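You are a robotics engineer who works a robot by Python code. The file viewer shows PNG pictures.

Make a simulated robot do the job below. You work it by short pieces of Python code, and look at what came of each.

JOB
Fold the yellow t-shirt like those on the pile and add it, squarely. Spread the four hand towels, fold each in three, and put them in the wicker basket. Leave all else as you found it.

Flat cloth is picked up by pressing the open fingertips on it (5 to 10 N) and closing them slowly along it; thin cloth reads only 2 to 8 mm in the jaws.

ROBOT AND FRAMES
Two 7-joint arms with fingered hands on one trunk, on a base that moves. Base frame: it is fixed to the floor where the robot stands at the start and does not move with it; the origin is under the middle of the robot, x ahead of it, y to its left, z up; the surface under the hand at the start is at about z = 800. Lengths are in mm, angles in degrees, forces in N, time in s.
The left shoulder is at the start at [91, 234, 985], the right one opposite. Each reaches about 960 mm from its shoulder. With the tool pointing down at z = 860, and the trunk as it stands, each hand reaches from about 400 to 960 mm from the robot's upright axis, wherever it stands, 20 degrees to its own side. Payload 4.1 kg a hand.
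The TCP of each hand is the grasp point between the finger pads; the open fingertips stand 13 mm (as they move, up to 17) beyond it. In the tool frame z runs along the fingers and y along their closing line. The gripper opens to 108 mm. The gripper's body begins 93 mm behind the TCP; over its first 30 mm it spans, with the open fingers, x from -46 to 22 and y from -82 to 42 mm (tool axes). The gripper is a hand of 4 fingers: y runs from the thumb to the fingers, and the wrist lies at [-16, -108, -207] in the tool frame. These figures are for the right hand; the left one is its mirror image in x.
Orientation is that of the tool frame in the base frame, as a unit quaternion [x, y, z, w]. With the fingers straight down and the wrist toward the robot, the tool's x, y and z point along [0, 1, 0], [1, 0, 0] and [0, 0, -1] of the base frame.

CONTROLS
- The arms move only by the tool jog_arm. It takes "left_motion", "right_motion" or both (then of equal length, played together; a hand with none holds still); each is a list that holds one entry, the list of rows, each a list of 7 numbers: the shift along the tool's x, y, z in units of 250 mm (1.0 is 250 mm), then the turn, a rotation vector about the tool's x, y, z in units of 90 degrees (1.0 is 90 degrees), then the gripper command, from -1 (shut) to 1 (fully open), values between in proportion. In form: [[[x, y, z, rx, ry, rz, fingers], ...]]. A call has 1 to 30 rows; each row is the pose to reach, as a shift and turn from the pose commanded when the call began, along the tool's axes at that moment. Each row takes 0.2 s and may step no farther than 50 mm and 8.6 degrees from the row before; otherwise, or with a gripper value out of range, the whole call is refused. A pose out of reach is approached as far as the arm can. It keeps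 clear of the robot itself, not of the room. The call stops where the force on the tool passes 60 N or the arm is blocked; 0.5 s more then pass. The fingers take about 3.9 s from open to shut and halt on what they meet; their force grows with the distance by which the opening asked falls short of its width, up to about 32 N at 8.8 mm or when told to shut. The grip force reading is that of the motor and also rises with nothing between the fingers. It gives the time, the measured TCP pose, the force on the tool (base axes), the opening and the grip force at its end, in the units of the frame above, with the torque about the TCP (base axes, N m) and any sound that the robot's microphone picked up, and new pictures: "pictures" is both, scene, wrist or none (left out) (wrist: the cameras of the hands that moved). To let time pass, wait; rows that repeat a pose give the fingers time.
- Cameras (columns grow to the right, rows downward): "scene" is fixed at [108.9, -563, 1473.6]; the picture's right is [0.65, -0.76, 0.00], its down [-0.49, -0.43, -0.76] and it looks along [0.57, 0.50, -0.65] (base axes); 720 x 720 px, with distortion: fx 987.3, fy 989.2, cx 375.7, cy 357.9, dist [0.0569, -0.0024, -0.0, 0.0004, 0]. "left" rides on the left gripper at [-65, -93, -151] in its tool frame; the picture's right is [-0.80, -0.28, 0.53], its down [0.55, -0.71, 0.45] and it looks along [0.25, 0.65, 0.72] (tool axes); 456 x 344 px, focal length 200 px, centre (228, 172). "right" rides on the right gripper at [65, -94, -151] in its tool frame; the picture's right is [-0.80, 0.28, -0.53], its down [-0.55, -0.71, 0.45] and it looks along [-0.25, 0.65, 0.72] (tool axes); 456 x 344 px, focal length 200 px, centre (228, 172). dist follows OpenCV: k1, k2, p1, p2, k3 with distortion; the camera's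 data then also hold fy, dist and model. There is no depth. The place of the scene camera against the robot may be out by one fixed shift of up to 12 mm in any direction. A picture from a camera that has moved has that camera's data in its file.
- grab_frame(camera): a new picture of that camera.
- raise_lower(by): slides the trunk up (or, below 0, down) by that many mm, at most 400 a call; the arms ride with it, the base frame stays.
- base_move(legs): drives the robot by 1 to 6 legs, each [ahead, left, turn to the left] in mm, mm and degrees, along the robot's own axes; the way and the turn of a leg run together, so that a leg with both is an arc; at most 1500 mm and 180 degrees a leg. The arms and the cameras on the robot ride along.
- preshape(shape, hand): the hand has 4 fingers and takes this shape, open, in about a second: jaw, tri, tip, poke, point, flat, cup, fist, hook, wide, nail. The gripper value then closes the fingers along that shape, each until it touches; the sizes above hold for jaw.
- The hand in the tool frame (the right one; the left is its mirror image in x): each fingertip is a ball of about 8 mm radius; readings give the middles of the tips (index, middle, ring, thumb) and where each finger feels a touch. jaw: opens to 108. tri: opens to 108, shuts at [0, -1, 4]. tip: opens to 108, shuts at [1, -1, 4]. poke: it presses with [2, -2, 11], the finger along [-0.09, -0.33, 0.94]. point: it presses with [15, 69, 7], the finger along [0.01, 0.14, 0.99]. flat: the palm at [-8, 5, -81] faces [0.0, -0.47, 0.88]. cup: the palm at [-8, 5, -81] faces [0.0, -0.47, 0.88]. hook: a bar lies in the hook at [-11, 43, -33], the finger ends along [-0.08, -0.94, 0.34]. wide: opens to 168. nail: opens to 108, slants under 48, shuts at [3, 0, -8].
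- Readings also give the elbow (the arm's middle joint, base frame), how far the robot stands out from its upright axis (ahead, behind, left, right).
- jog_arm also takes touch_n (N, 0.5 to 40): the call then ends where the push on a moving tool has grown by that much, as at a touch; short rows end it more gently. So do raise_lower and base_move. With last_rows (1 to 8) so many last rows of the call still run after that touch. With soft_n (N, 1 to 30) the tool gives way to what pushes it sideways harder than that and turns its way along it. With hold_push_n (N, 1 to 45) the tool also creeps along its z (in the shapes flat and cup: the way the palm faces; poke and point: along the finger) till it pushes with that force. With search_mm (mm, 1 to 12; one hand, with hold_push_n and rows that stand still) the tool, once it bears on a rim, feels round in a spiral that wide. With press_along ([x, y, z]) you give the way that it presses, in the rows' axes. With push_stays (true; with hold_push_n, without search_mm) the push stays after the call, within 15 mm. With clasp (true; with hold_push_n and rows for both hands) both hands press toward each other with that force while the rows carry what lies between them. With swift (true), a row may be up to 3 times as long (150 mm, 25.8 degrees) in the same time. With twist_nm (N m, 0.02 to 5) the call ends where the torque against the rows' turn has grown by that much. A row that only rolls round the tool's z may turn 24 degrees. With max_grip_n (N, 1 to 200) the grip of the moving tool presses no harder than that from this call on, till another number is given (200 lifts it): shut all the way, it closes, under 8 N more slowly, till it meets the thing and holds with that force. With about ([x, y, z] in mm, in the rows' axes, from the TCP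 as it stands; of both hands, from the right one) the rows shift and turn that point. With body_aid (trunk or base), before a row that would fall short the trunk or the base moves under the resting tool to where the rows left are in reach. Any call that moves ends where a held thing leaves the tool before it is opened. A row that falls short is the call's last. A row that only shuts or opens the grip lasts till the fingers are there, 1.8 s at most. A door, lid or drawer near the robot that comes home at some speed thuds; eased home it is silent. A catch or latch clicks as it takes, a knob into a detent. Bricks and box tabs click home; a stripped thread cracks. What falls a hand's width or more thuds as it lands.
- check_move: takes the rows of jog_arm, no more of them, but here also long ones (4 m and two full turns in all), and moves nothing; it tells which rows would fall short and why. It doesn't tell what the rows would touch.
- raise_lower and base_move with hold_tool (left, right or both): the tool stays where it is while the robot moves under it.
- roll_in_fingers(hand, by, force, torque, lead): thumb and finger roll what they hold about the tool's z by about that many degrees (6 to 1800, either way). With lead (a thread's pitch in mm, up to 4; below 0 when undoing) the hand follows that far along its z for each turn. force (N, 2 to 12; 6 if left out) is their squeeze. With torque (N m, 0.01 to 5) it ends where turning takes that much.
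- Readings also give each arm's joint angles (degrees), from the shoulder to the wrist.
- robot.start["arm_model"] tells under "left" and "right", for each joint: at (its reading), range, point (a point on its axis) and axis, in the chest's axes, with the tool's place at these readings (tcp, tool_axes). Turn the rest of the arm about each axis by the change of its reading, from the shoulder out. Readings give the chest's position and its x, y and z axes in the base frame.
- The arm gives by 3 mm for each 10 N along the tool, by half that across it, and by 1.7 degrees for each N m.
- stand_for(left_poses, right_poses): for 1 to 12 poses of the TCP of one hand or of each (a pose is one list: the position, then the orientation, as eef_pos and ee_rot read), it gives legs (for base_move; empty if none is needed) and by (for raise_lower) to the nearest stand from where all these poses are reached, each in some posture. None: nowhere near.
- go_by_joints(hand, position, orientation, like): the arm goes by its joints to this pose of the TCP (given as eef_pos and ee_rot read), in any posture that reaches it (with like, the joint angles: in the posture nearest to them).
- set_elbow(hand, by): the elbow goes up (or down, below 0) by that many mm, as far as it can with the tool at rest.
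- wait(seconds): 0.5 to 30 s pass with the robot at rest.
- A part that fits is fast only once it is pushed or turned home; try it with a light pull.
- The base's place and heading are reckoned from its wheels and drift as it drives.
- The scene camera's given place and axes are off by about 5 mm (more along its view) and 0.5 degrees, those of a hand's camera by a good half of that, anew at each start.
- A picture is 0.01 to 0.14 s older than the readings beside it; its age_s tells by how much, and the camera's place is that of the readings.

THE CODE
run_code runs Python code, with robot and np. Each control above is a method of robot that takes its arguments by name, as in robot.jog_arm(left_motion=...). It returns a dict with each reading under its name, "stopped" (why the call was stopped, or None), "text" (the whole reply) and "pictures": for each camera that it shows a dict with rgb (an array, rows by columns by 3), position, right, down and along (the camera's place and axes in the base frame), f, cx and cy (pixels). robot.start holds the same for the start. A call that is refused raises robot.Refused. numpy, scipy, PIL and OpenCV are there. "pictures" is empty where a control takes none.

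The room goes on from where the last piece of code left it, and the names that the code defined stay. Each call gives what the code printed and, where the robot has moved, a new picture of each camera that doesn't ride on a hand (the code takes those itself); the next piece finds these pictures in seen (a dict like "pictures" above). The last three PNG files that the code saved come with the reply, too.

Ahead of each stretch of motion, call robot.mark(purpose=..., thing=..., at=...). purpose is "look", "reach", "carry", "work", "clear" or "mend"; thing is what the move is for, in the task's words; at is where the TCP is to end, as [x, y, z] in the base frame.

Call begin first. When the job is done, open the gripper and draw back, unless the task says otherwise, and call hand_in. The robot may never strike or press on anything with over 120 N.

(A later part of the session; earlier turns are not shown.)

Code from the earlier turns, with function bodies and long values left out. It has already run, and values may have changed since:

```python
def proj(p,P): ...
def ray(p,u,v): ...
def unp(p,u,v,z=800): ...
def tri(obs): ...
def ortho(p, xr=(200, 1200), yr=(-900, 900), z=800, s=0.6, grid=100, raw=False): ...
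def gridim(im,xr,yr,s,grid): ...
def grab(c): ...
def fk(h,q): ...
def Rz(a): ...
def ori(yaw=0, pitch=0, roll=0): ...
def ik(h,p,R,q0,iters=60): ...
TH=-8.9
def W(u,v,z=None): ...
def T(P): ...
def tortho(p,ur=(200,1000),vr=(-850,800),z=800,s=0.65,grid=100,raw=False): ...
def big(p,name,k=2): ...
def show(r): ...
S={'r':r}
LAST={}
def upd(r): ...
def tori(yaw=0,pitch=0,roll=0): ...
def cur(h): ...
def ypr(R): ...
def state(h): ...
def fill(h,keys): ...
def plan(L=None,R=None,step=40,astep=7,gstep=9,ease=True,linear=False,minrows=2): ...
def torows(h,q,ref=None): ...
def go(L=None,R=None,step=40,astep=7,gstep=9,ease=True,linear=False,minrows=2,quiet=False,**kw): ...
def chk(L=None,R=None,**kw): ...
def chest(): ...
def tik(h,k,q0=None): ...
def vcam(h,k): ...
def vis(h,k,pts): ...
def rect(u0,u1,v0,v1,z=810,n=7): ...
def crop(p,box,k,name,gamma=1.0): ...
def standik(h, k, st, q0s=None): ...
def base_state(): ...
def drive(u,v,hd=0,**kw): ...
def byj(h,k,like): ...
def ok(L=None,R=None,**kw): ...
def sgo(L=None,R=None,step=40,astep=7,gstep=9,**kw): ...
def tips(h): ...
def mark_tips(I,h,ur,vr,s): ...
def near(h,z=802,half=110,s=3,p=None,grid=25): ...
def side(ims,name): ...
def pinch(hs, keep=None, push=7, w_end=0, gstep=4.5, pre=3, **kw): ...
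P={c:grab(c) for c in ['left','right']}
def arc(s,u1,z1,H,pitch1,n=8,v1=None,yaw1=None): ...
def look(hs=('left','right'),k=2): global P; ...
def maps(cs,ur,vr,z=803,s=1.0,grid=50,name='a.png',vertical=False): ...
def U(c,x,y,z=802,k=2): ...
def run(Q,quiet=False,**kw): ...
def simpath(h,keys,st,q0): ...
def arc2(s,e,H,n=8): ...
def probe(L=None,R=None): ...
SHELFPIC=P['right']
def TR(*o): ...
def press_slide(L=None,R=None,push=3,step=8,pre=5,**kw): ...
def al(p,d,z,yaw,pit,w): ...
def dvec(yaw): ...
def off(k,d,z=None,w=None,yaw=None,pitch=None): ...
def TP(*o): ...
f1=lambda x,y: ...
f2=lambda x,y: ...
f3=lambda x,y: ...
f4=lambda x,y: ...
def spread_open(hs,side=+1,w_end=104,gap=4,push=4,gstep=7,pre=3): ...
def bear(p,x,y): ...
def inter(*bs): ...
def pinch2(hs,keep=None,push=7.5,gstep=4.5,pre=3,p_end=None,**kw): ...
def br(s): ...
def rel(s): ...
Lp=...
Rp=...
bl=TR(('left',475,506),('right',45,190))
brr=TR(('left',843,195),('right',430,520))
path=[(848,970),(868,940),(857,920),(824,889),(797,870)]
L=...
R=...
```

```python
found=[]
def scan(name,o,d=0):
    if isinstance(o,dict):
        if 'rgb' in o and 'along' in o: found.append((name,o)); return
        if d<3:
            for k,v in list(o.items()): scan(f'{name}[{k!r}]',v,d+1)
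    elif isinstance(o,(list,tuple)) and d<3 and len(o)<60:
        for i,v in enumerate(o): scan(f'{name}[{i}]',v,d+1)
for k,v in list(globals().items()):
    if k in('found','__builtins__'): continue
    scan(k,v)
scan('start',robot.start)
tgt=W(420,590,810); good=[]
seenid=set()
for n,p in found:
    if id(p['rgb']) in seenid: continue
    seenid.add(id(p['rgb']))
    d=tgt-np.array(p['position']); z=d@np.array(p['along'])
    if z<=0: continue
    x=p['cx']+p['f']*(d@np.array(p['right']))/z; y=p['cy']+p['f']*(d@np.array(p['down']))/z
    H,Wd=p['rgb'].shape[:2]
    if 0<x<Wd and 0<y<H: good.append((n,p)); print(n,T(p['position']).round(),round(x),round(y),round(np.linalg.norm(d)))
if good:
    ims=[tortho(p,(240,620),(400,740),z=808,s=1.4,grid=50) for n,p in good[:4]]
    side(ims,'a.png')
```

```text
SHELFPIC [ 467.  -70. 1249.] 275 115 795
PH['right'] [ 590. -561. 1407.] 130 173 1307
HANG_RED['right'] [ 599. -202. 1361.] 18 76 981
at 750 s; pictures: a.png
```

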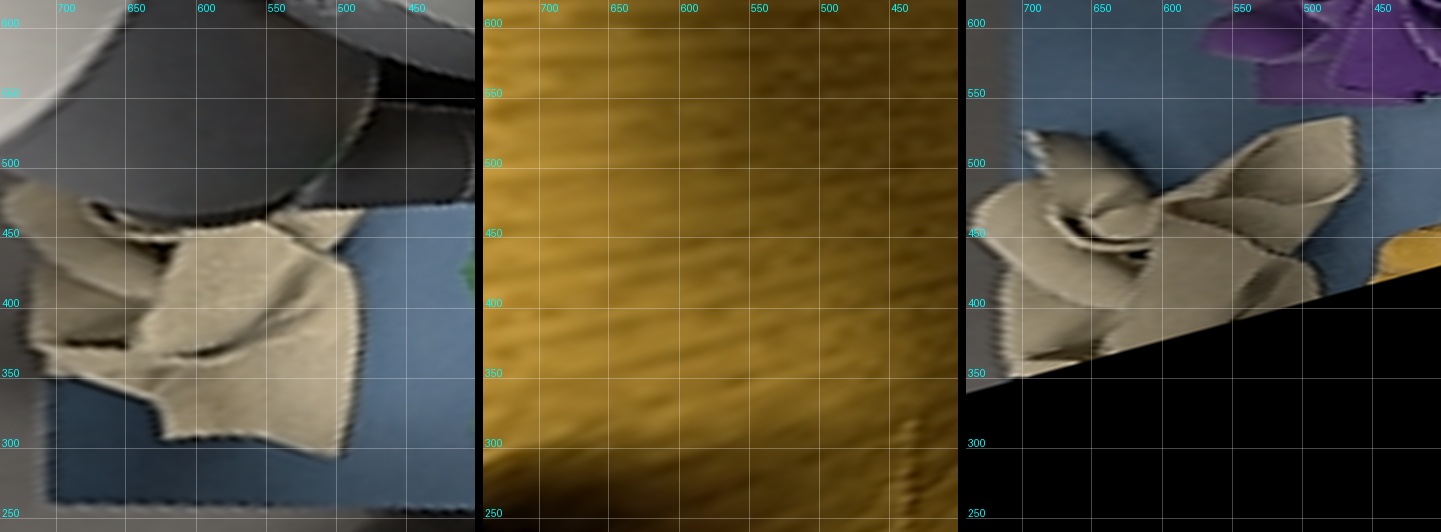

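```python
qL=LAST['left_joint angles']; qR=LAST['right_joint angles']
for st in [(40,0,40,1395),(50,-70,45,1395),(60,-40,55,1395)]:
    print(st)
    simpath('left',[[540,430,990,35,-5,0],[340,470,940,65,0,0],[322,530,817,75,2,0],[400,540,1050,60,0,0],[440,560,1200,53,0,0]],st,qL)
    simpath('right',[[700,330,990,65,-5,0],[540,430,940,80,0,0],[510,500,817,85,2,0],[570,470,1050,65,0,0],[610,430,1200,53,0,0]],st,qR)
```

```text
(40, 0, 40, 1395)
   left [540 430 990  35  -5   0] [ 50  23 -64  93  25 -79  69] 0 [ 133.  494. 1180.]
   left [340 470 940  65   0   0] [ 27  37 -63 116   3 -97  95] 0 [ -36.  496. 1118.]
   left [322 530 817  75   2   0] [ 22  34 -64  94  -4 -81 104] 0 [ -49.  470. 1095.]
   left [ 400  540 1050   60    0    0] [ 40  40 -54 115  19 -97  84] 0 [  13.  546. 1184.]
   left [ 440  560 1200   53    0    0] [  54   42  -45  115   36 -103   74] 0 [  66.  577. 1265.]
   right [700 330 990  65  -5   0] [  73   48 -100   90   52  -34   57] 0 [ 637.  -62. 1359.]
   right [540 430 940  80   0   0] [ 67  32 -97  89  34 -35  63] 0 [ 597.   14. 1284.]
   right [510 500 817  85   2   0] [  60   11 -102   53   37  -17   54] 0 [ 500.   94. 1200.]
   right [ 570  470 1050   65    0    0] [ 75  32 -91  91  43 -50  70] 0 [ 602.   40. 1343.]
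   right [ 610  430 1200   53    0    0] [ 86  44 -85 103  55 -64  75] 0 [ 6.25e+02 -1.00e+00  1.44e+03]
(50, -70, 45, 1395)
   left [540 430 990  35  -5   0] [ 53  22 -63  85  30 -72  61] 0 [ 119.  431. 1197.]
   left [340 470 940  65   0   0] [ 31  37 -60 109   8 -88  88] 0 [ -55.  433. 1134.]
   left [322 530 817  75   2   0] [ 27  32 -62  85   0 -72  97] 0 [ -50.  402. 1105.]
   left [ 400  540 1050   60    0    0] [ 44  40 -54 105  23 -88  77] 0 [  -3.  480. 1201.]
   left [ 440  560 1200   53    0    0] [ 59  41 -47 104  38 -93  67] 0 [  44.  510. 1285.]
   right [700 330 990  65  -5   0] [ 73  46 -99  85  54 -35  59] 0 [ 645.  -65. 1355.]
   right [540 430 940  80   0   0] [ 68  29 -97  81  38 -34  63] 0 [ 593.   14. 1287.]
   right [510 500 817  85   2   0] [  64    2 -111   37   62  -12   43] 0 [ 457.  103. 1210.]
   right [ 570  470 1050   65    0    0] [ 79  29 -95  82  48 -47  72] 0 [ 594.   42. 1357.]
   right [ 610  430 1200   53    0    0] [ 90  41 -89  95  58 -61  77] 0 [ 622.    0. 1455.]
(60, -40, 55, 1395)
   left [540 430 990  35  -5   0] [ 57  10 -68  79  29 -71  59] 0 [ 118.  422. 1200.]
   left [340 470 940  65   0   0] [ 36  27 -67 105   6 -89  86] 0 [ -55.  428. 1123.]
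   left [322 530 817  75   2   0] [ 32  23 -69  81  -1 -73  95] 0 [ -51.  398. 1098.]
   left [ 400  540 1050   60    0    0] [ 50  28 -59 101  21 -88  76] 0 [  -2.  476. 1193.]
   left [ 440  560 1200   53    0    0] [ 64  28 -51 100  36 -94  66] 0 [  45.  507. 1281.]
   right [700 330 990  65  -5   0] [ 65  65 -98 100  41 -36  70] 0 [ 685.  -58. 1371.]
   right [540 430 940  80   0   0] [ 61  46 -95  96  25 -39  74] 0 [ 645.   32. 1291.]
   right [510 500 817  85   2   0] [ 54  26 -96  63  22 -23  69] 0 [ 558.   96. 1198.]
   right [ 570  470 1050   65    0    0] [ 71  47 -90 100  38 -53  80] 0 [ 650.   57. 1353.]
   right [ 610  430 1200   53    0    0] [ 82  59 -85 112  53 -67  83] 0 [ 670.   13. 1449.]
at 750 s; pictures: none, as the robot has not moved
```

```python
robot.mark(purpose='reach',thing='beige hand towel',at=[float(x) for x in W(510,500,817)])
r=drive(42,0,40)
print(state('left').round(),state('right').round())
look()
maps(['left','right'],(240,620),(400,740),z=808,s=2,grid=50,name='a.png')
```

```text
t 752.8 stopped None
  left uvz [605.1 395.9 990.3] F [0.8, -1.2, -0.1] w 42.6 gf 0.1 q [ 56  15 -64  82  30 -77  64] elb [ 198.  461. 1197.]
  right uvz [748.4 268.7 995.2] F [-1.3, 1.8, -0.4] w 42.6 gf 0.0 q [  74   56 -102   94   59  -33   52] elb [ 652. -105. 1384.]
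base [4.980e+01 1.100e+00 4.000e+01 1.394e+03]
[605. 396. 990.  30.  -8.  -0.  44.] [748. 269. 995.  62.  -8.  -0.  44.]
at 753 s; pictures: scene, l.png, r.png, a.png
```

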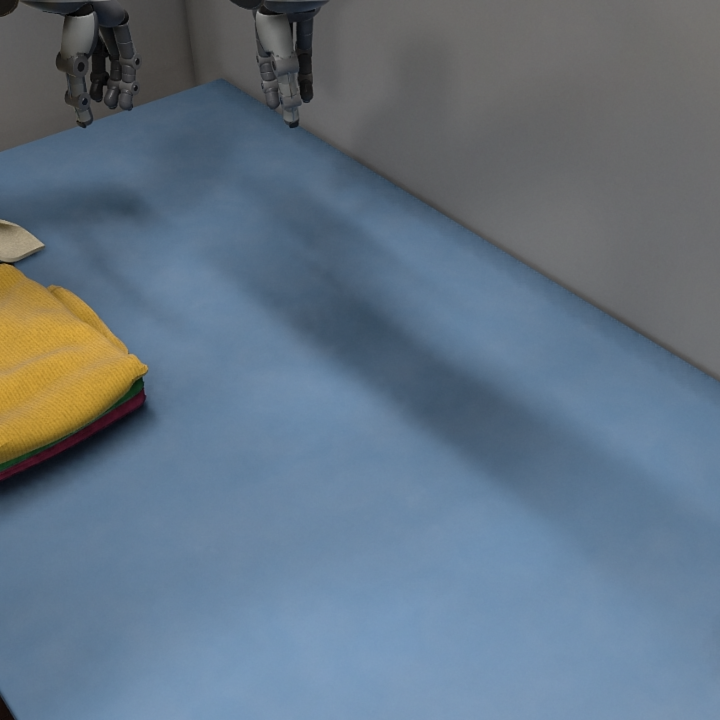

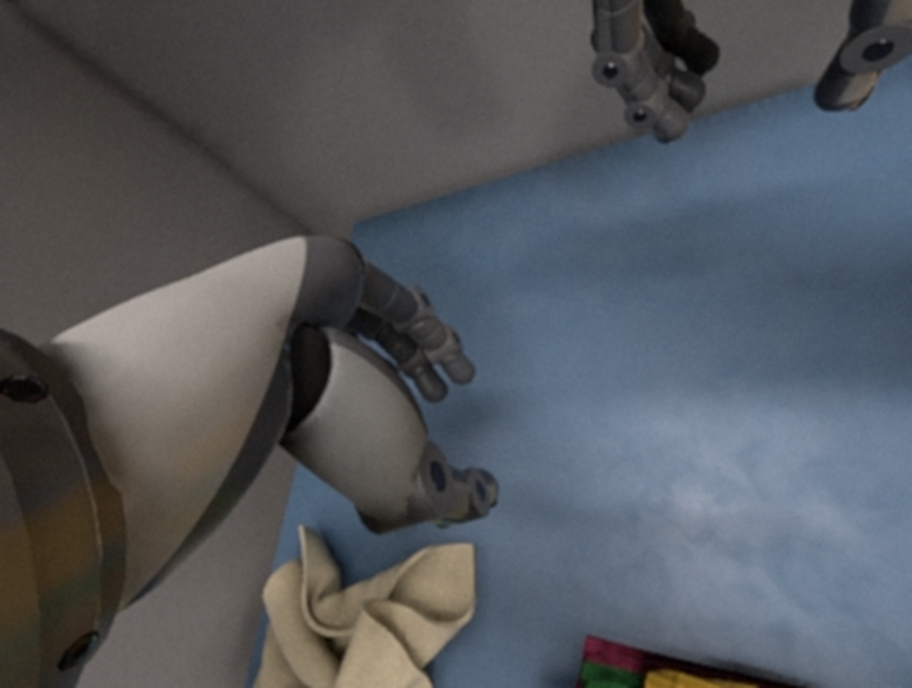

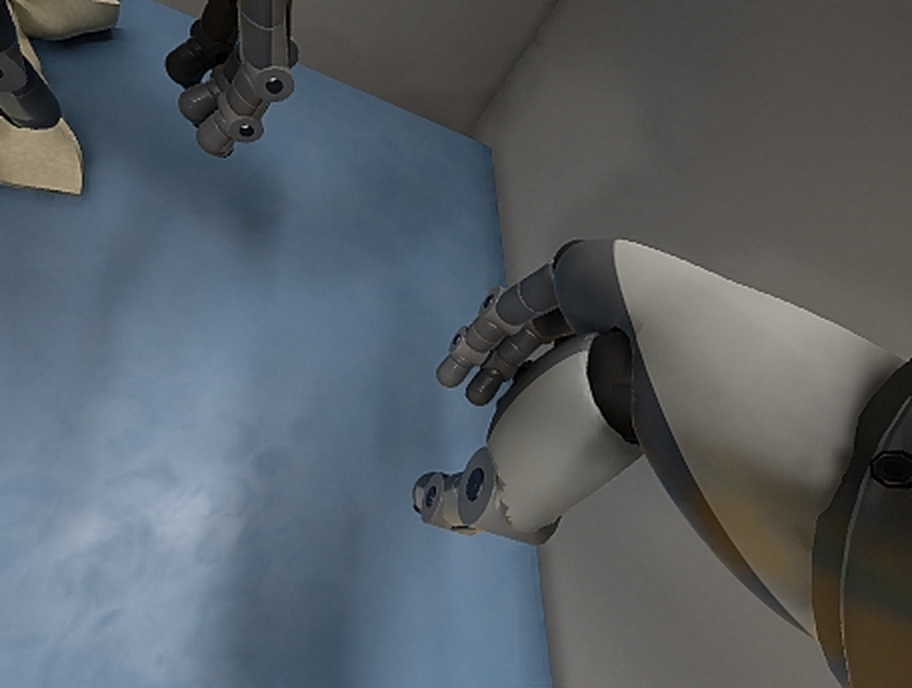

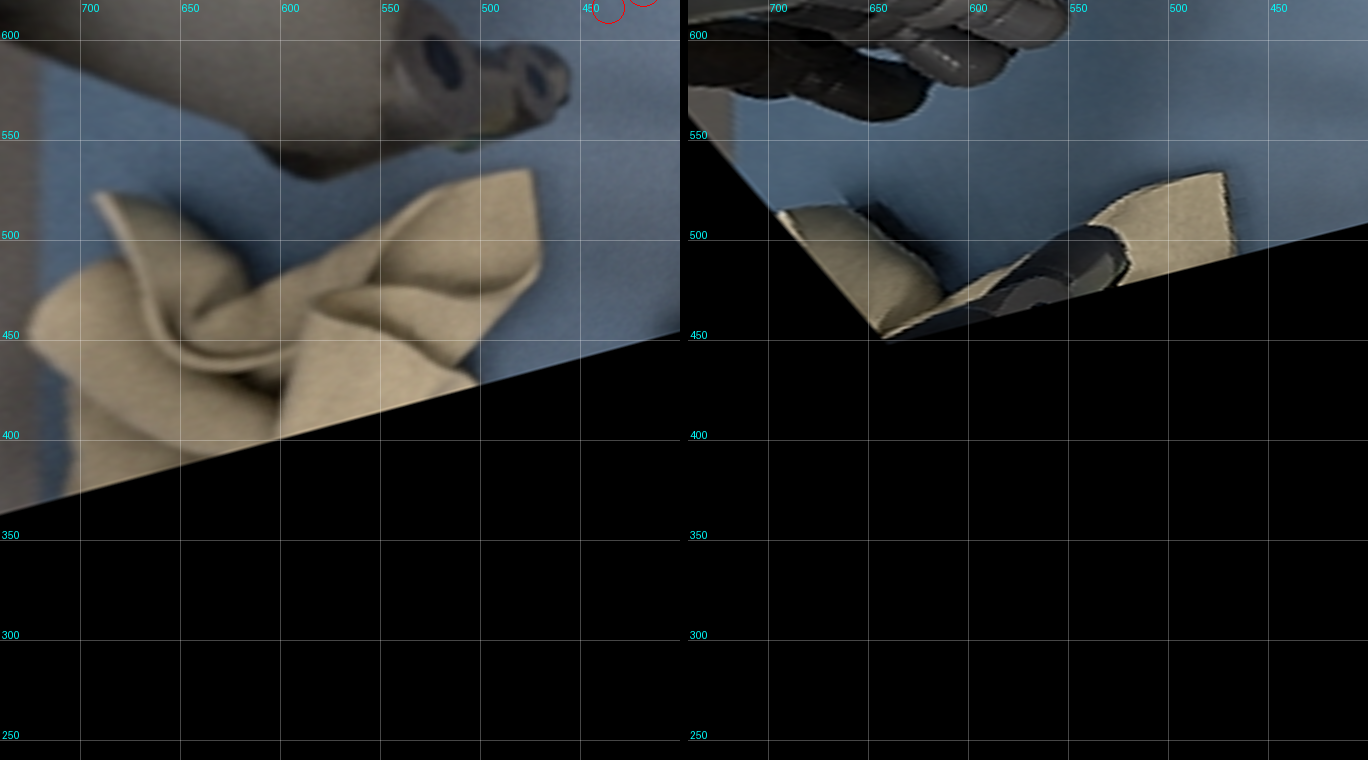

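```python
L=[[470,470,1005,35,0,0,46]]; R=[[625,385,985,75,0,0,46]]
simpath('left',L,base_state(),LAST['left_joint angles'])
sgo(L,R,step=35)
look()
maps(['left','right'],(240,620),(400,740),z=808,s=2,grid=50,name='a.png')
```

```text
left [ 470  470 1005   35    0    0   46] [ 42  36 -62 110  19 -80  70] 0 [  53.  534. 1175.]
t 754.6 stopped stopped in row 6 (left hand): the arm was blocked (upper arm on something outside); the commanded pose is now the measured one
  left uvz [ 484.5  461.  1005.6] F [1.3, -0.4, -0.8] w 44.5 gf 0.0 q [ 43  34 -62 109  19 -81  70] elb [  65.  526. 1171.]
  right uvz [636.6 373.1 986. ] F [-1.3, 0.0, 0.5] w 44.8 gf 0.0 q [ 69  45 -95  96  40 -35  60] elb [ 639.  -51. 1330.]
at 755 s; pictures: scene, l.png, r.png, a.png
```

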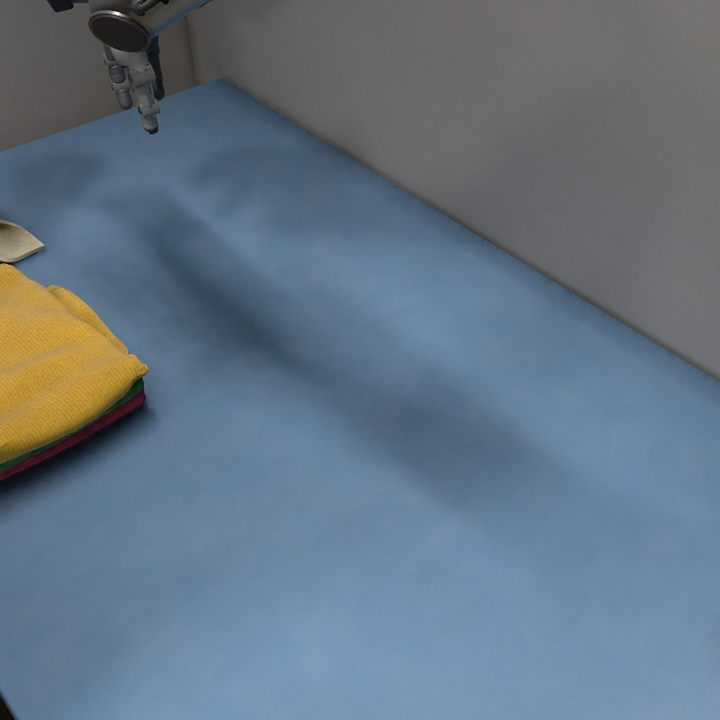

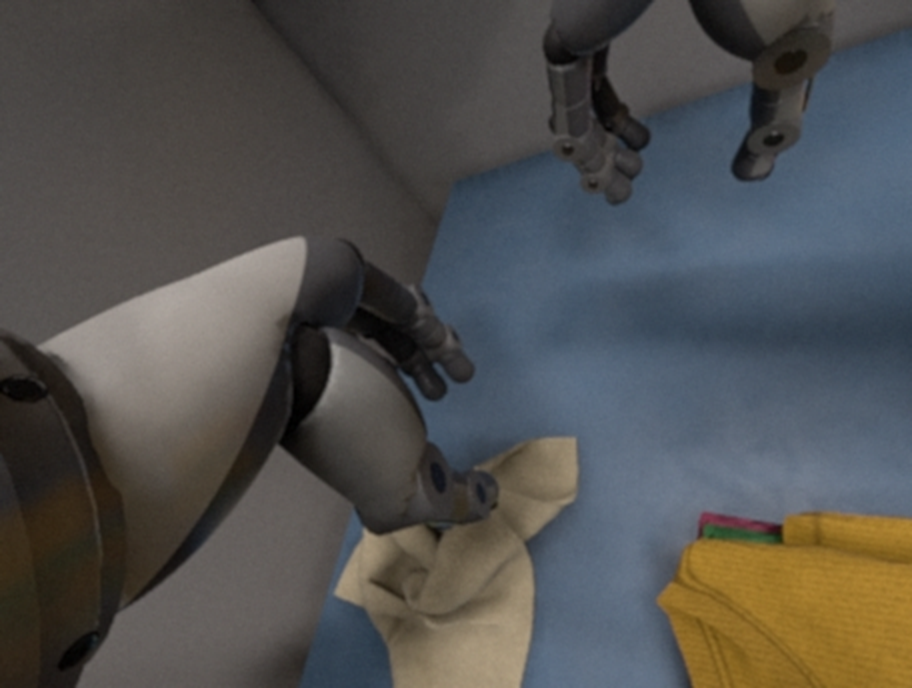

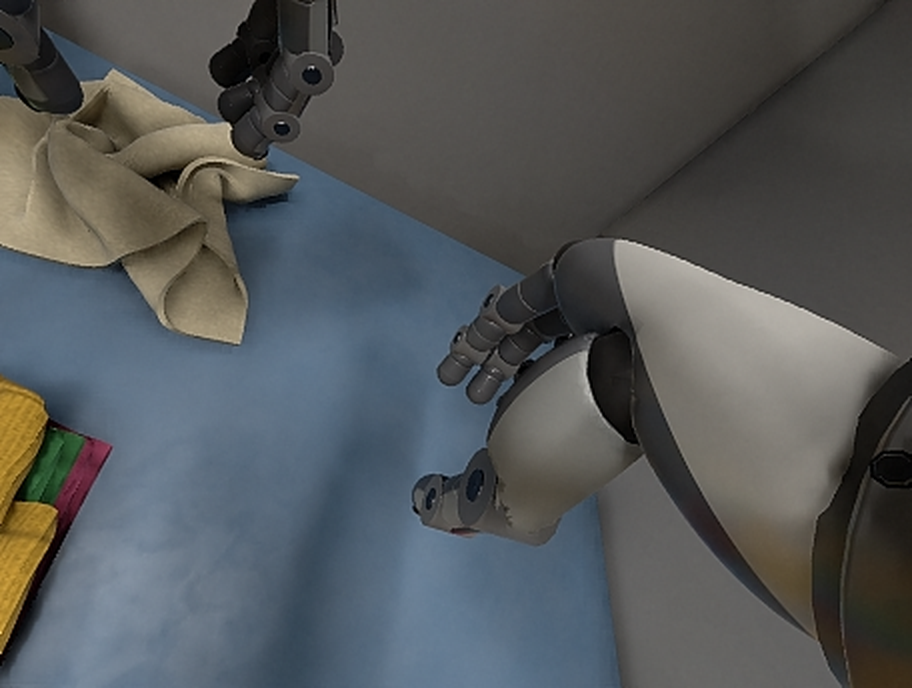

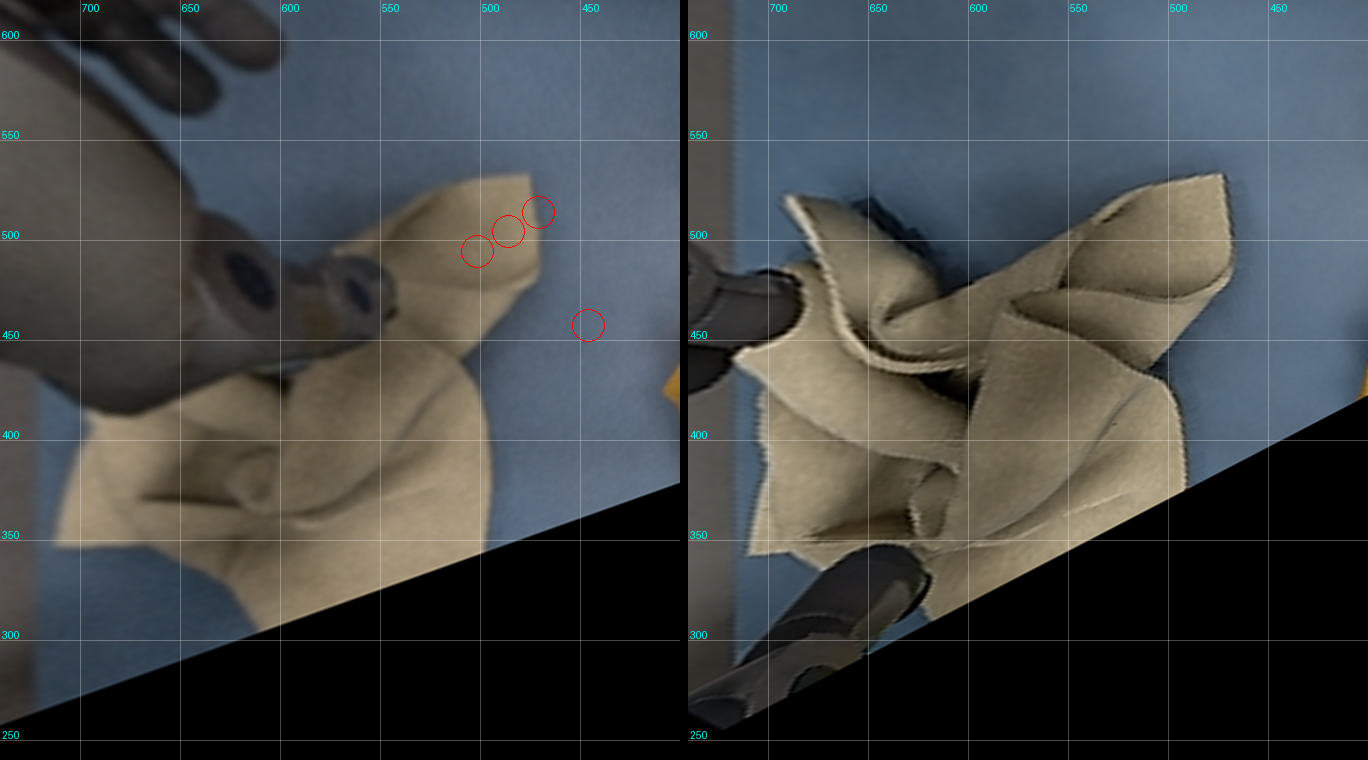

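```python
print(S['r']['text'])
crop(SHELFPIC,(0,0,456,344),3,'s.png',0.7)
crop(P['right'],(0,20,180,190),6,'b.png',0.9)
```

```text
time: 754.6
left_eef_pos: [550.0, 380.5, 1005.6]
left_ee_rot: [0.533, 0.846, -0.003, -0.001]
left_force: [1.3, -0.4, -0.8]
left_torque: [0.2, -0.01, -0.11]
left_grip_width: 44.5
left_finger_force: 0.0
left_shape: jaw
left_fingertips: [[-8.8, 29.7, 5.0], [9.2, 30.0, 3.5], [27.7, 30.6, -0.4], [2.9, -31.1, 2.4]]
left_joint angles: [43.0, 33.5, -61.6, 108.6, 19.2, -80.8, 69.6]
left_elbow: [146.0, 510.0, 1171.0]
right_eef_pos: [686.7, 270.1, 986.0]
right_ee_rot: [0.216, 0.976, -0.006, -0.003]
right_force: [-1.3, 0.0, 0.5]
right_torque: [-0.37, -0.27, 0.01]
right_grip_width: 44.8
right_finger_force: 0.0
right_shape: jaw
right_fingertips: [[9.3, 30.0, 3.8], [-9.4, 31.2, 4.0], [-27.3, 29.8, 1.1], [-2.6, -31.0, 2.9]]
right_joint angles: [69.2, 45.1, -95.4, 95.8, 40.0, -35.4, 59.9]
right_elbow: [623.0, -149.0, 1330.0]
left joints allow a turn about the tool's z of: [230.0, -50.0]
right joints allow a turn about the tool's z of: [70.0, -20.0]
the left upper arm leant on something, up to 27 N
trunk travel left (down, up): [-901.0, 39.0]
robot x, y, heading: [49.4, -6.6, 31.1]
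stands out: [760.0, 290.0, 460.0, 500.0]
chest position: [53.9, -5.3, 1393.8]
chest axes: [[0.8564, 0.5162, -0.0047], [-0.5162, 0.8564, 0.0008], [0.0044, 0.0017, 1.0]]
stops so far: 1
stopped in row 6 (left hand): the arm was blocked (upper arm on something outside); the commanded pose is now the measured one
at 755 s; pictures: s.png, b.png
```

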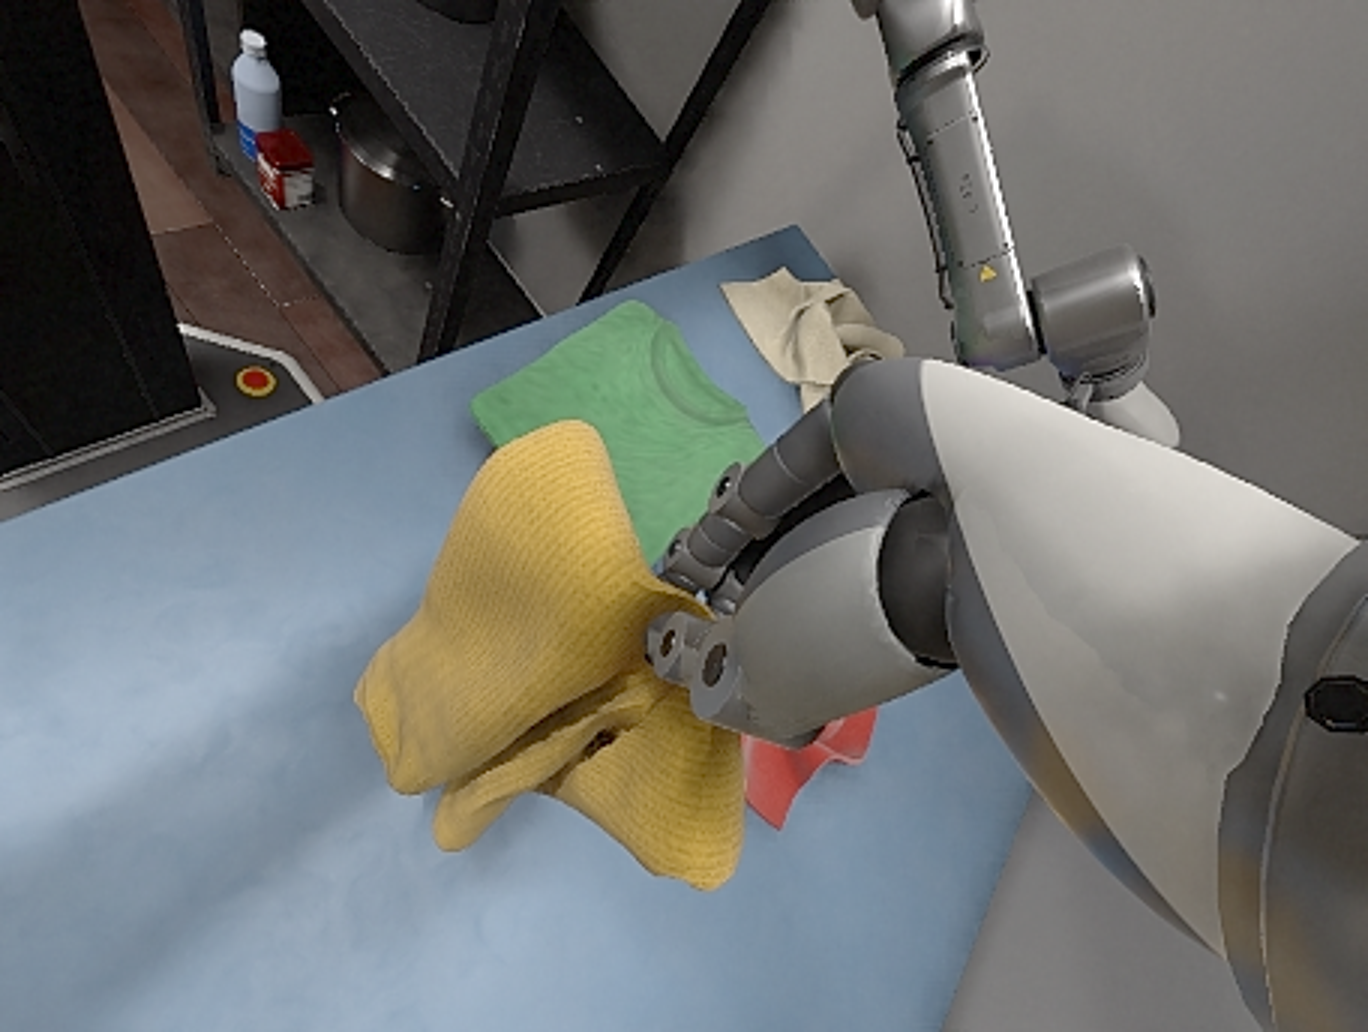

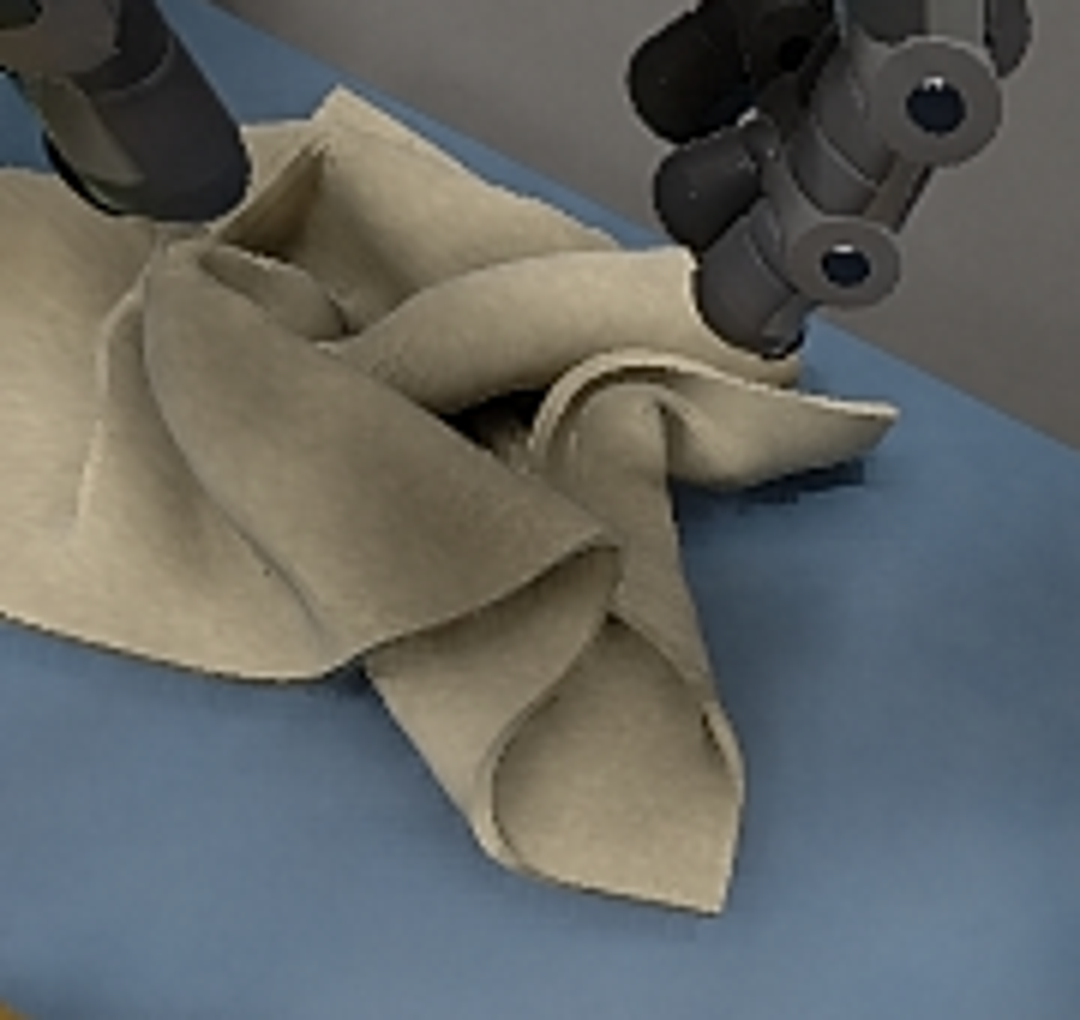

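```python
robot.mark(purpose='mend',thing='left arm, clear of the shelf rack',at=[float(x) for x in W(605,305,1005)])
r=drive(45,25,20)
print([l for l in r['text'].split('\n') if 'leant' in l or 'sound' in l or 'bump' in l])
def armclear(h,keys,st=None,q0=None):
    st=base_state() if st is None else st
    cp=W(st[0]+4,st[1],st[3]); cR=Rz(TH+st[2]); q=np.array(LAST[h+'_joint angles'] if q0 is None else q0,float)
    keys=np.array([list(state(h)[:6])]+[list(k[:6]) for k in keys],float)
    for i in range(1,len(keys)):
        dm=1e9; vm=-1e9
        for f in (.25,.5,.75,1):
            k=keys[i-1]+(keys[i]-keys[i-1])*f
            q,e=ik(h,cR.T@(W(*k[:3])-cp),cR.T@tori(*k[3:6]),q,40)
            pts=np.array([T(cR@p+cp) for p in fk(h,q)[2]])
            for a,b in zip(pts[:-1],pts[1:]):
                for t in np.linspace(0,1,8):
                    p=a+(b-a)*t; dm=min(dm,np.hypot(max(p[0]+22,0),max(446-p[1],0))); vm=max(vm,p[1])
        print('  ',h,keys[i].astype(int),q.round().astype(int),round(e),'elb',pts[3].round(),'wr',pts[5].round(),'rack',round(dm),'vmax',round(vm))
L=[[660,470,1015,15,0,0,46],[690,590,1020,5,0,0,46]]; R=[[600,350,960,75,0,0,44],[503,500,890,88,2,0,44],[503,506,817,88,2,0,44]]
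armclear('left',L); armclear('right',R); print(ok(L+[L[-1]],R,step=35))
```

```text
t 756.2 stopped None
  left uvz [ 609.5  310.5 1005.3] F [0.6, -1.4, 0.1] w 44.5 gf 0.1 q [ 43  34 -62 109  19 -81  70] elb [ 238.  513. 1171.]
  right uvz [723.5 176.5 986.2] F [-0.2, 1.2, 1.3] w 44.8 gf 0.2 q [ 69  45 -95  96  40 -35  60] elb [ 583. -224. 1330.]
base [  45.1   23.1   20.3 1393.8]
[]
   left [ 660  470 1015   15    0    0] [ 46  43 -56  93  33 -63  55] 0 elb [ 226.  562. 1221.] wr [ 551.  458. 1222.] rack 138 vmax 562
   left [ 690  590 1020    5    0    0] [ 53  47 -57  73  56 -47  24] 0 elb [ 240.  577. 1267.] wr [ 581.  596. 1227.] rack 136 vmax 599
   right [600 350 960  75   0   0] [  74   22 -100   85   44  -31   51] 0 elb [ 569.  -72. 1303.] wr [ 587.  241. 1167.] rack 586 vmax 273
   right [503 500 890  88   2   0] [  75   -8 -110   51   72  -17   27] 0 elb [ 458.   91. 1265.] wr [ 515.  384. 1093.] rack 539 vmax 418
   right [503 506 817  88   2   0] [ 63 -20 -98  25  86 -19  -9] 13 elb [ 378.  113. 1203.] wr [ 506.  377. 1023.] rack 505 vmax 421
CHECK: right hand would fall short: row 14, 15 (row 14: the arm is stretched; short by 12.0 mm and 0.0 degrees; the last pose is in reach with the trunk moved by -300.0 mm; with body_aid the robot looks for a place from which the rows are in reach) left fingertips at the last pose, as now bent (base frame): [[803.0, 464.0, 1014.0], [805.0, 482.0, 1015.0], [807.0, 501.0, 1019.0], [743.0, 480.0, 1016.0]]
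False
at 756 s; pictures: scene
```

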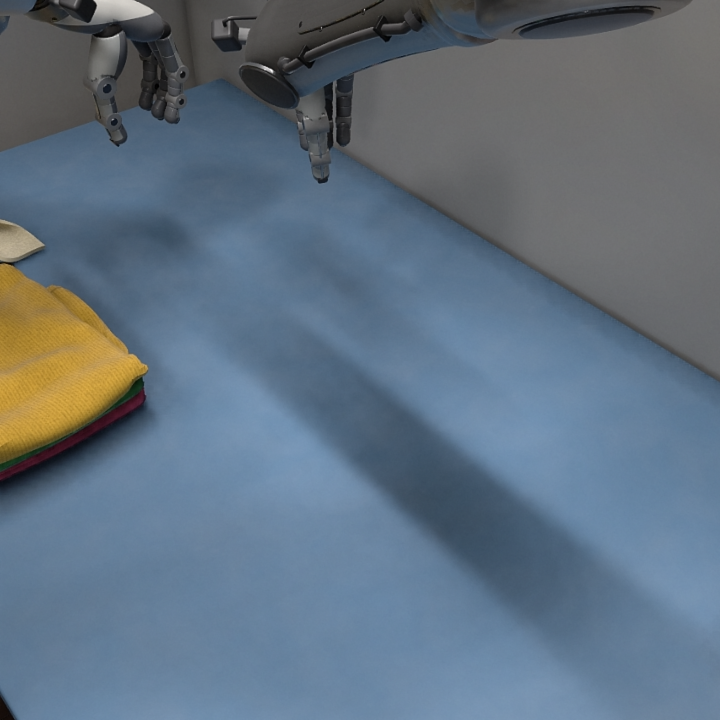

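```python
robot.mark(purpose='reach',thing='beige hand towel, far right corner',at=[float(x) for x in W(503,506,817)])
L=[[665,460,1020,15,0,0,46],[690,570,1030,5,0,0,46]]; R=[[600,350,965,75,0,0,44],[503,503,900,86,2,0,44]]
sgo(L,R,step=35)
look()
maps(['right'],(400,620),(420,720),z=803,s=3.5,grid=25,name='a.png')
```

```text
t 760.0 stopped None
  left uvz [ 691.3  568.8 1029.4] F [-0.9, -0.6, 0.1] w 44.5 gf 0.0 q [ 52  47 -55  78  52 -51  29] elb [ 236.  577. 1263.]
  right uvz [504.8 502.1 899.8] F [1.4, 1.2, -0.3] w 44.0 gf 0.0 q [  73   -6 -102   54   61  -23   31] elb [ 466.   76. 1255.]
at 760 s; pictures: scene, l.png, r.png, a.png
```

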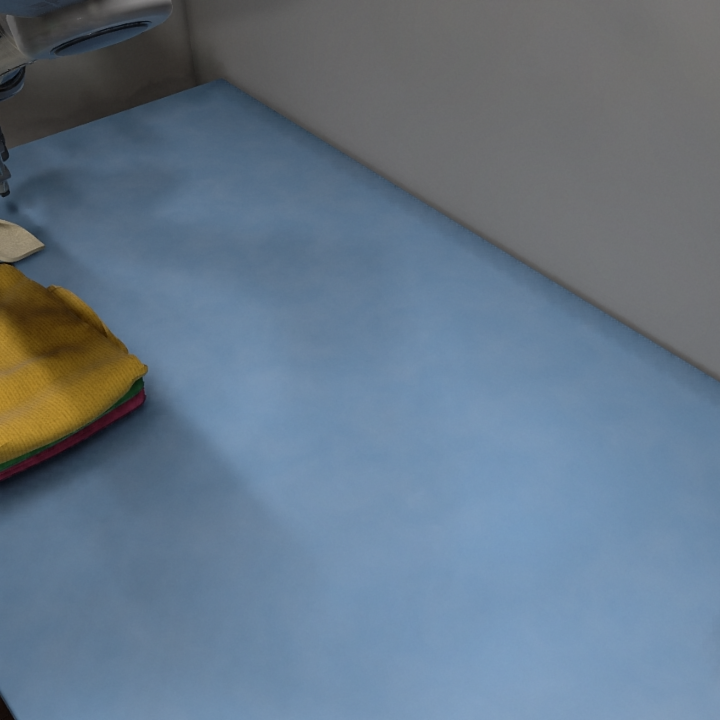

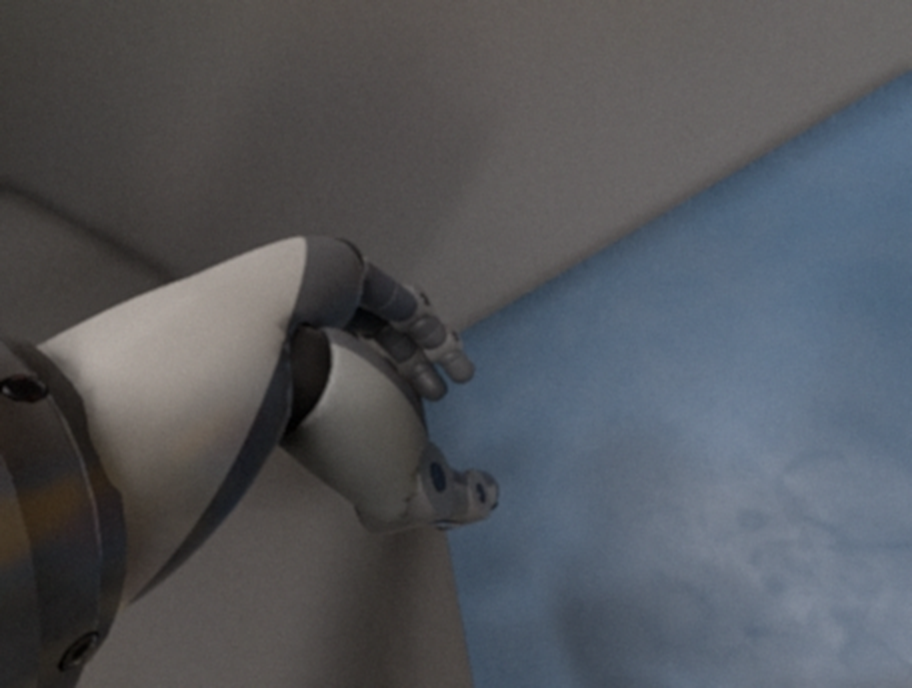

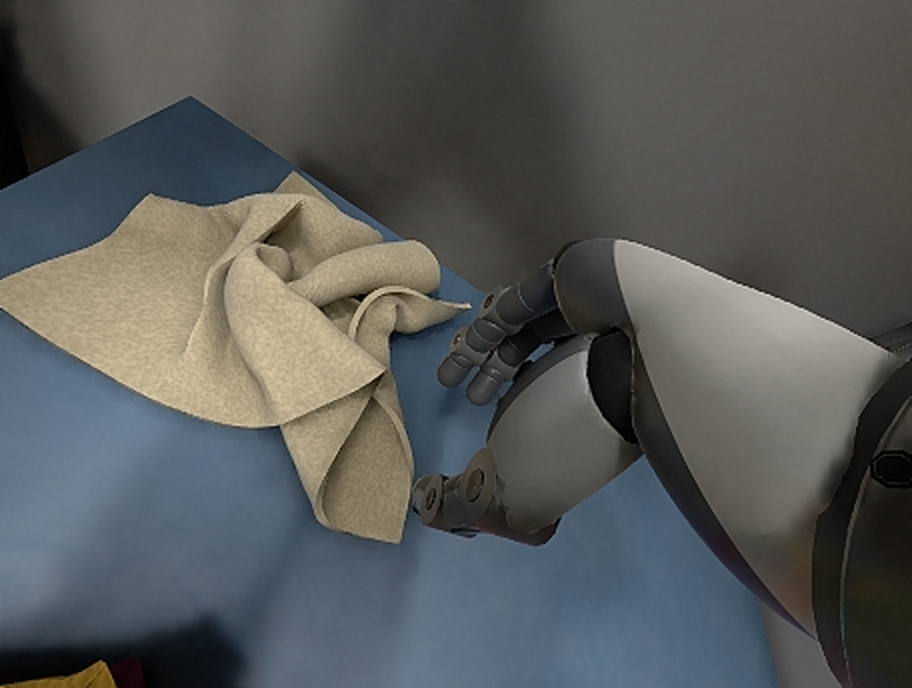

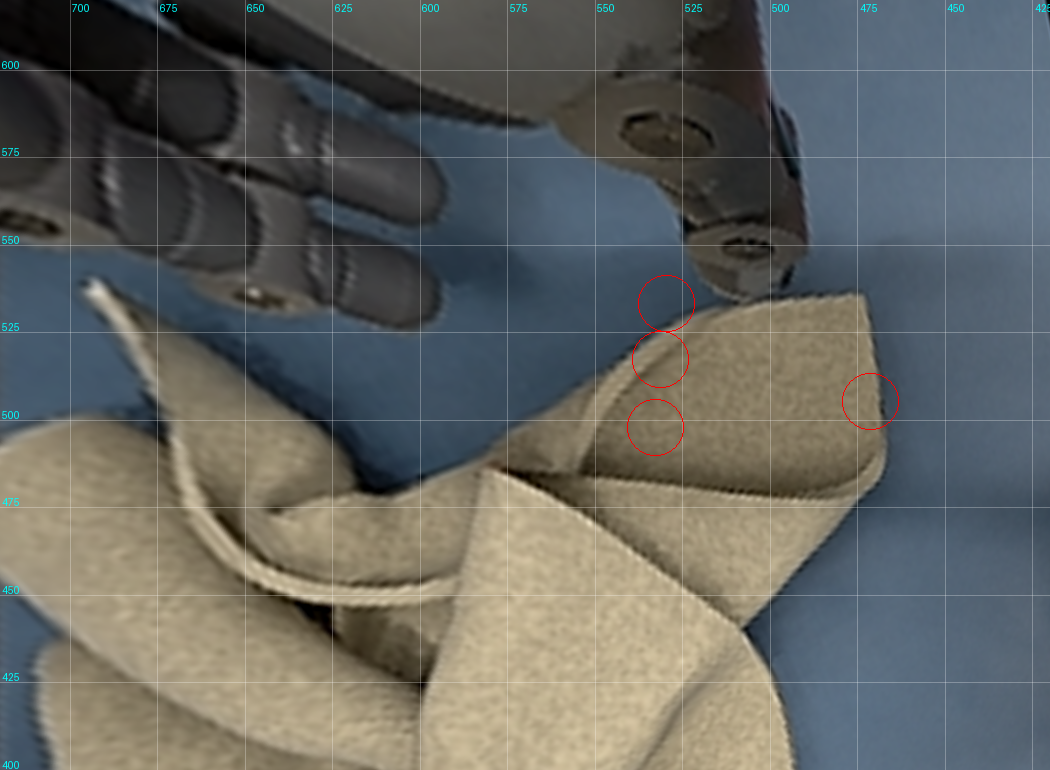

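```python
r=upd(robot.raise_lower(by=-68)); show(r)
sgo(None,[[503,505,817,86,2.5,0,46]],step=10)
r=pinch2(['right'],keep={'right':0.3},push=7.5,p_end=5,max_grip_n=19)
look(('right',))
```

```text
t 761.4 stopped None
  left uvz [690.9 569.4 962. ] F [1.6, -1.9, 0.9] w 44.5 gf 0.0 q [ 53  47 -56  78  53 -50  28] elb [ 235.  578. 1197.]
  right uvz [504.3 502.  831.9] F [-1.0, 1.6, -0.4] w 44.0 gf 0.0 q [  73   -6 -102   55   61  -23   31] elb [ 467.   76. 1187.]
t 762.3 stopped None
  left uvz [690.8 569.4 961.4] F [0.8, -1.2, 0.0] w 44.5 gf 0.0 q [ 53  47 -56  78  53 -50  28] elb [ 235.  578. 1197.]
  right uvz [502.9 505.8 817.4] F [0.0, 1.0, 2.4] w 45.1 gf 0.1 q [  71   -8 -103   50   63  -21   28] elb [ 454.   81. 1176.]
t 766.0 stopped None
  left uvz [690.6 569.1 961.6] F [0.7, -0.2, -1.7] w 44.5 gf 0.0 q [ 53  47 -56  78  53 -50  28] elb [ 236.  578. 1197.]
  right uvz [503.9 512.7 814.3] F [0.1, -0.1, 8.3] w 10.6 gf 18.8 q [  70   -9 -102   48   61  -18   28] elb [ 448.   81. 1167.]
['left_fingertips: [[-8.8, 29.7, 5.0], [9.2, 30.0, 3.5], [27.7, 30.6, -0.4], [2.9, -31.1, 2.4]]', 'right_fingertips: [[7.9, 12.9, 3.7], [-9.8, 11.9, 4.9], [-26.7, 9.0, 1.1], [1.2, -5.1, 0.1]]']
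at 766 s; pictures: scene, r.png
```

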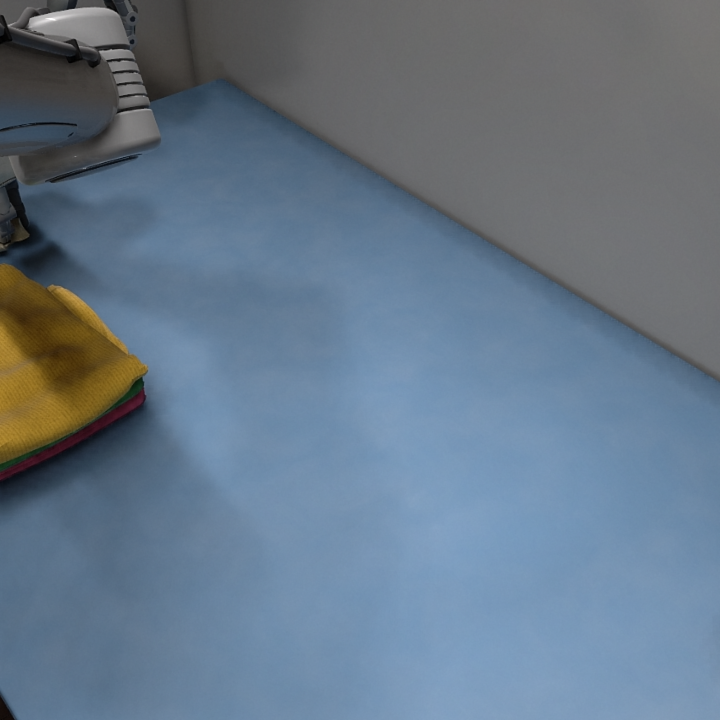

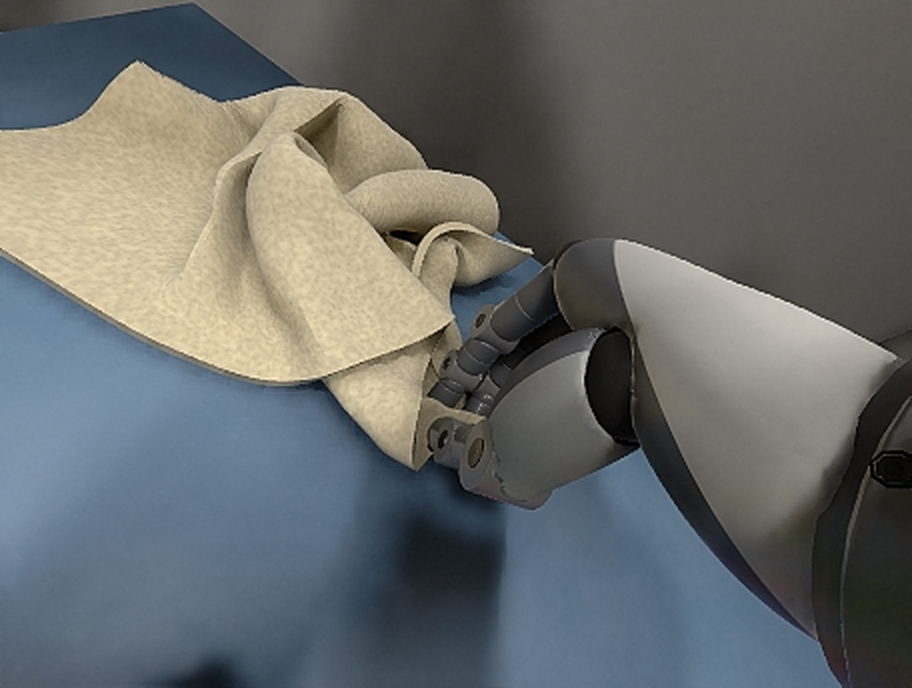

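```python
robot.mark(purpose='work',thing='beige hand towel, draw it open',at=[float(x) for x in W(720,375,865)])
R=[[510,508,840,86,4,0,0],[560,478,872,86,2,0,0],[640,425,875,86,0,0,0],[715,375,865,86,0,0,0]]
armclear('right',R)
sgo(None,R,step=24)
look()
maps(['right','scene'],(260,850),(280,730),z=806,s=1.6,grid=50,name='a.png')
```

```text
right [510 508 840  86   4   0] [  73   -7 -102   52   63  -21   28] 0 elb [ 464.   80. 1187.] wr [ 518.  385. 1039.] rack 537 vmax 421
   right [560 478 872  86   2   0] [  78    0 -101   58   73  -23   21] 0 elb [ 500.   59. 1223.] wr [ 568.  362. 1075.] rack 555 vmax 414
   right [640 425 875  86   0   0] [ 77   6 -96  53  92 -27  -4] 0 elb [ 522.   32. 1230.] wr [ 648.  316. 1082.] rack 586 vmax 384
   right [715 375 865  86   0   0] [ 73   5 -83  36 104 -36 -32] 0 elb [ 517.   27. 1209.] wr [ 723.  266. 1072.] rack 586 vmax 336
t 769.2 stopped None
  left uvz [690.9 569.7 961.2] F [-0.2, -1.0, -1.1] w 44.5 gf 0.1 q [ 52  47 -56  78  53 -50  28] elb [ 235.  578. 1197.]
  right uvz [714.2 373.9 866. ] F [-1.2, 2.3, 0.5] w 9.5 gf 18.9 q [ 73   8 -84  43  99 -35 -26] elb [ 527.   10. 1211.]
at 769 s; pictures: scene, l.png, r.png, a.png
```

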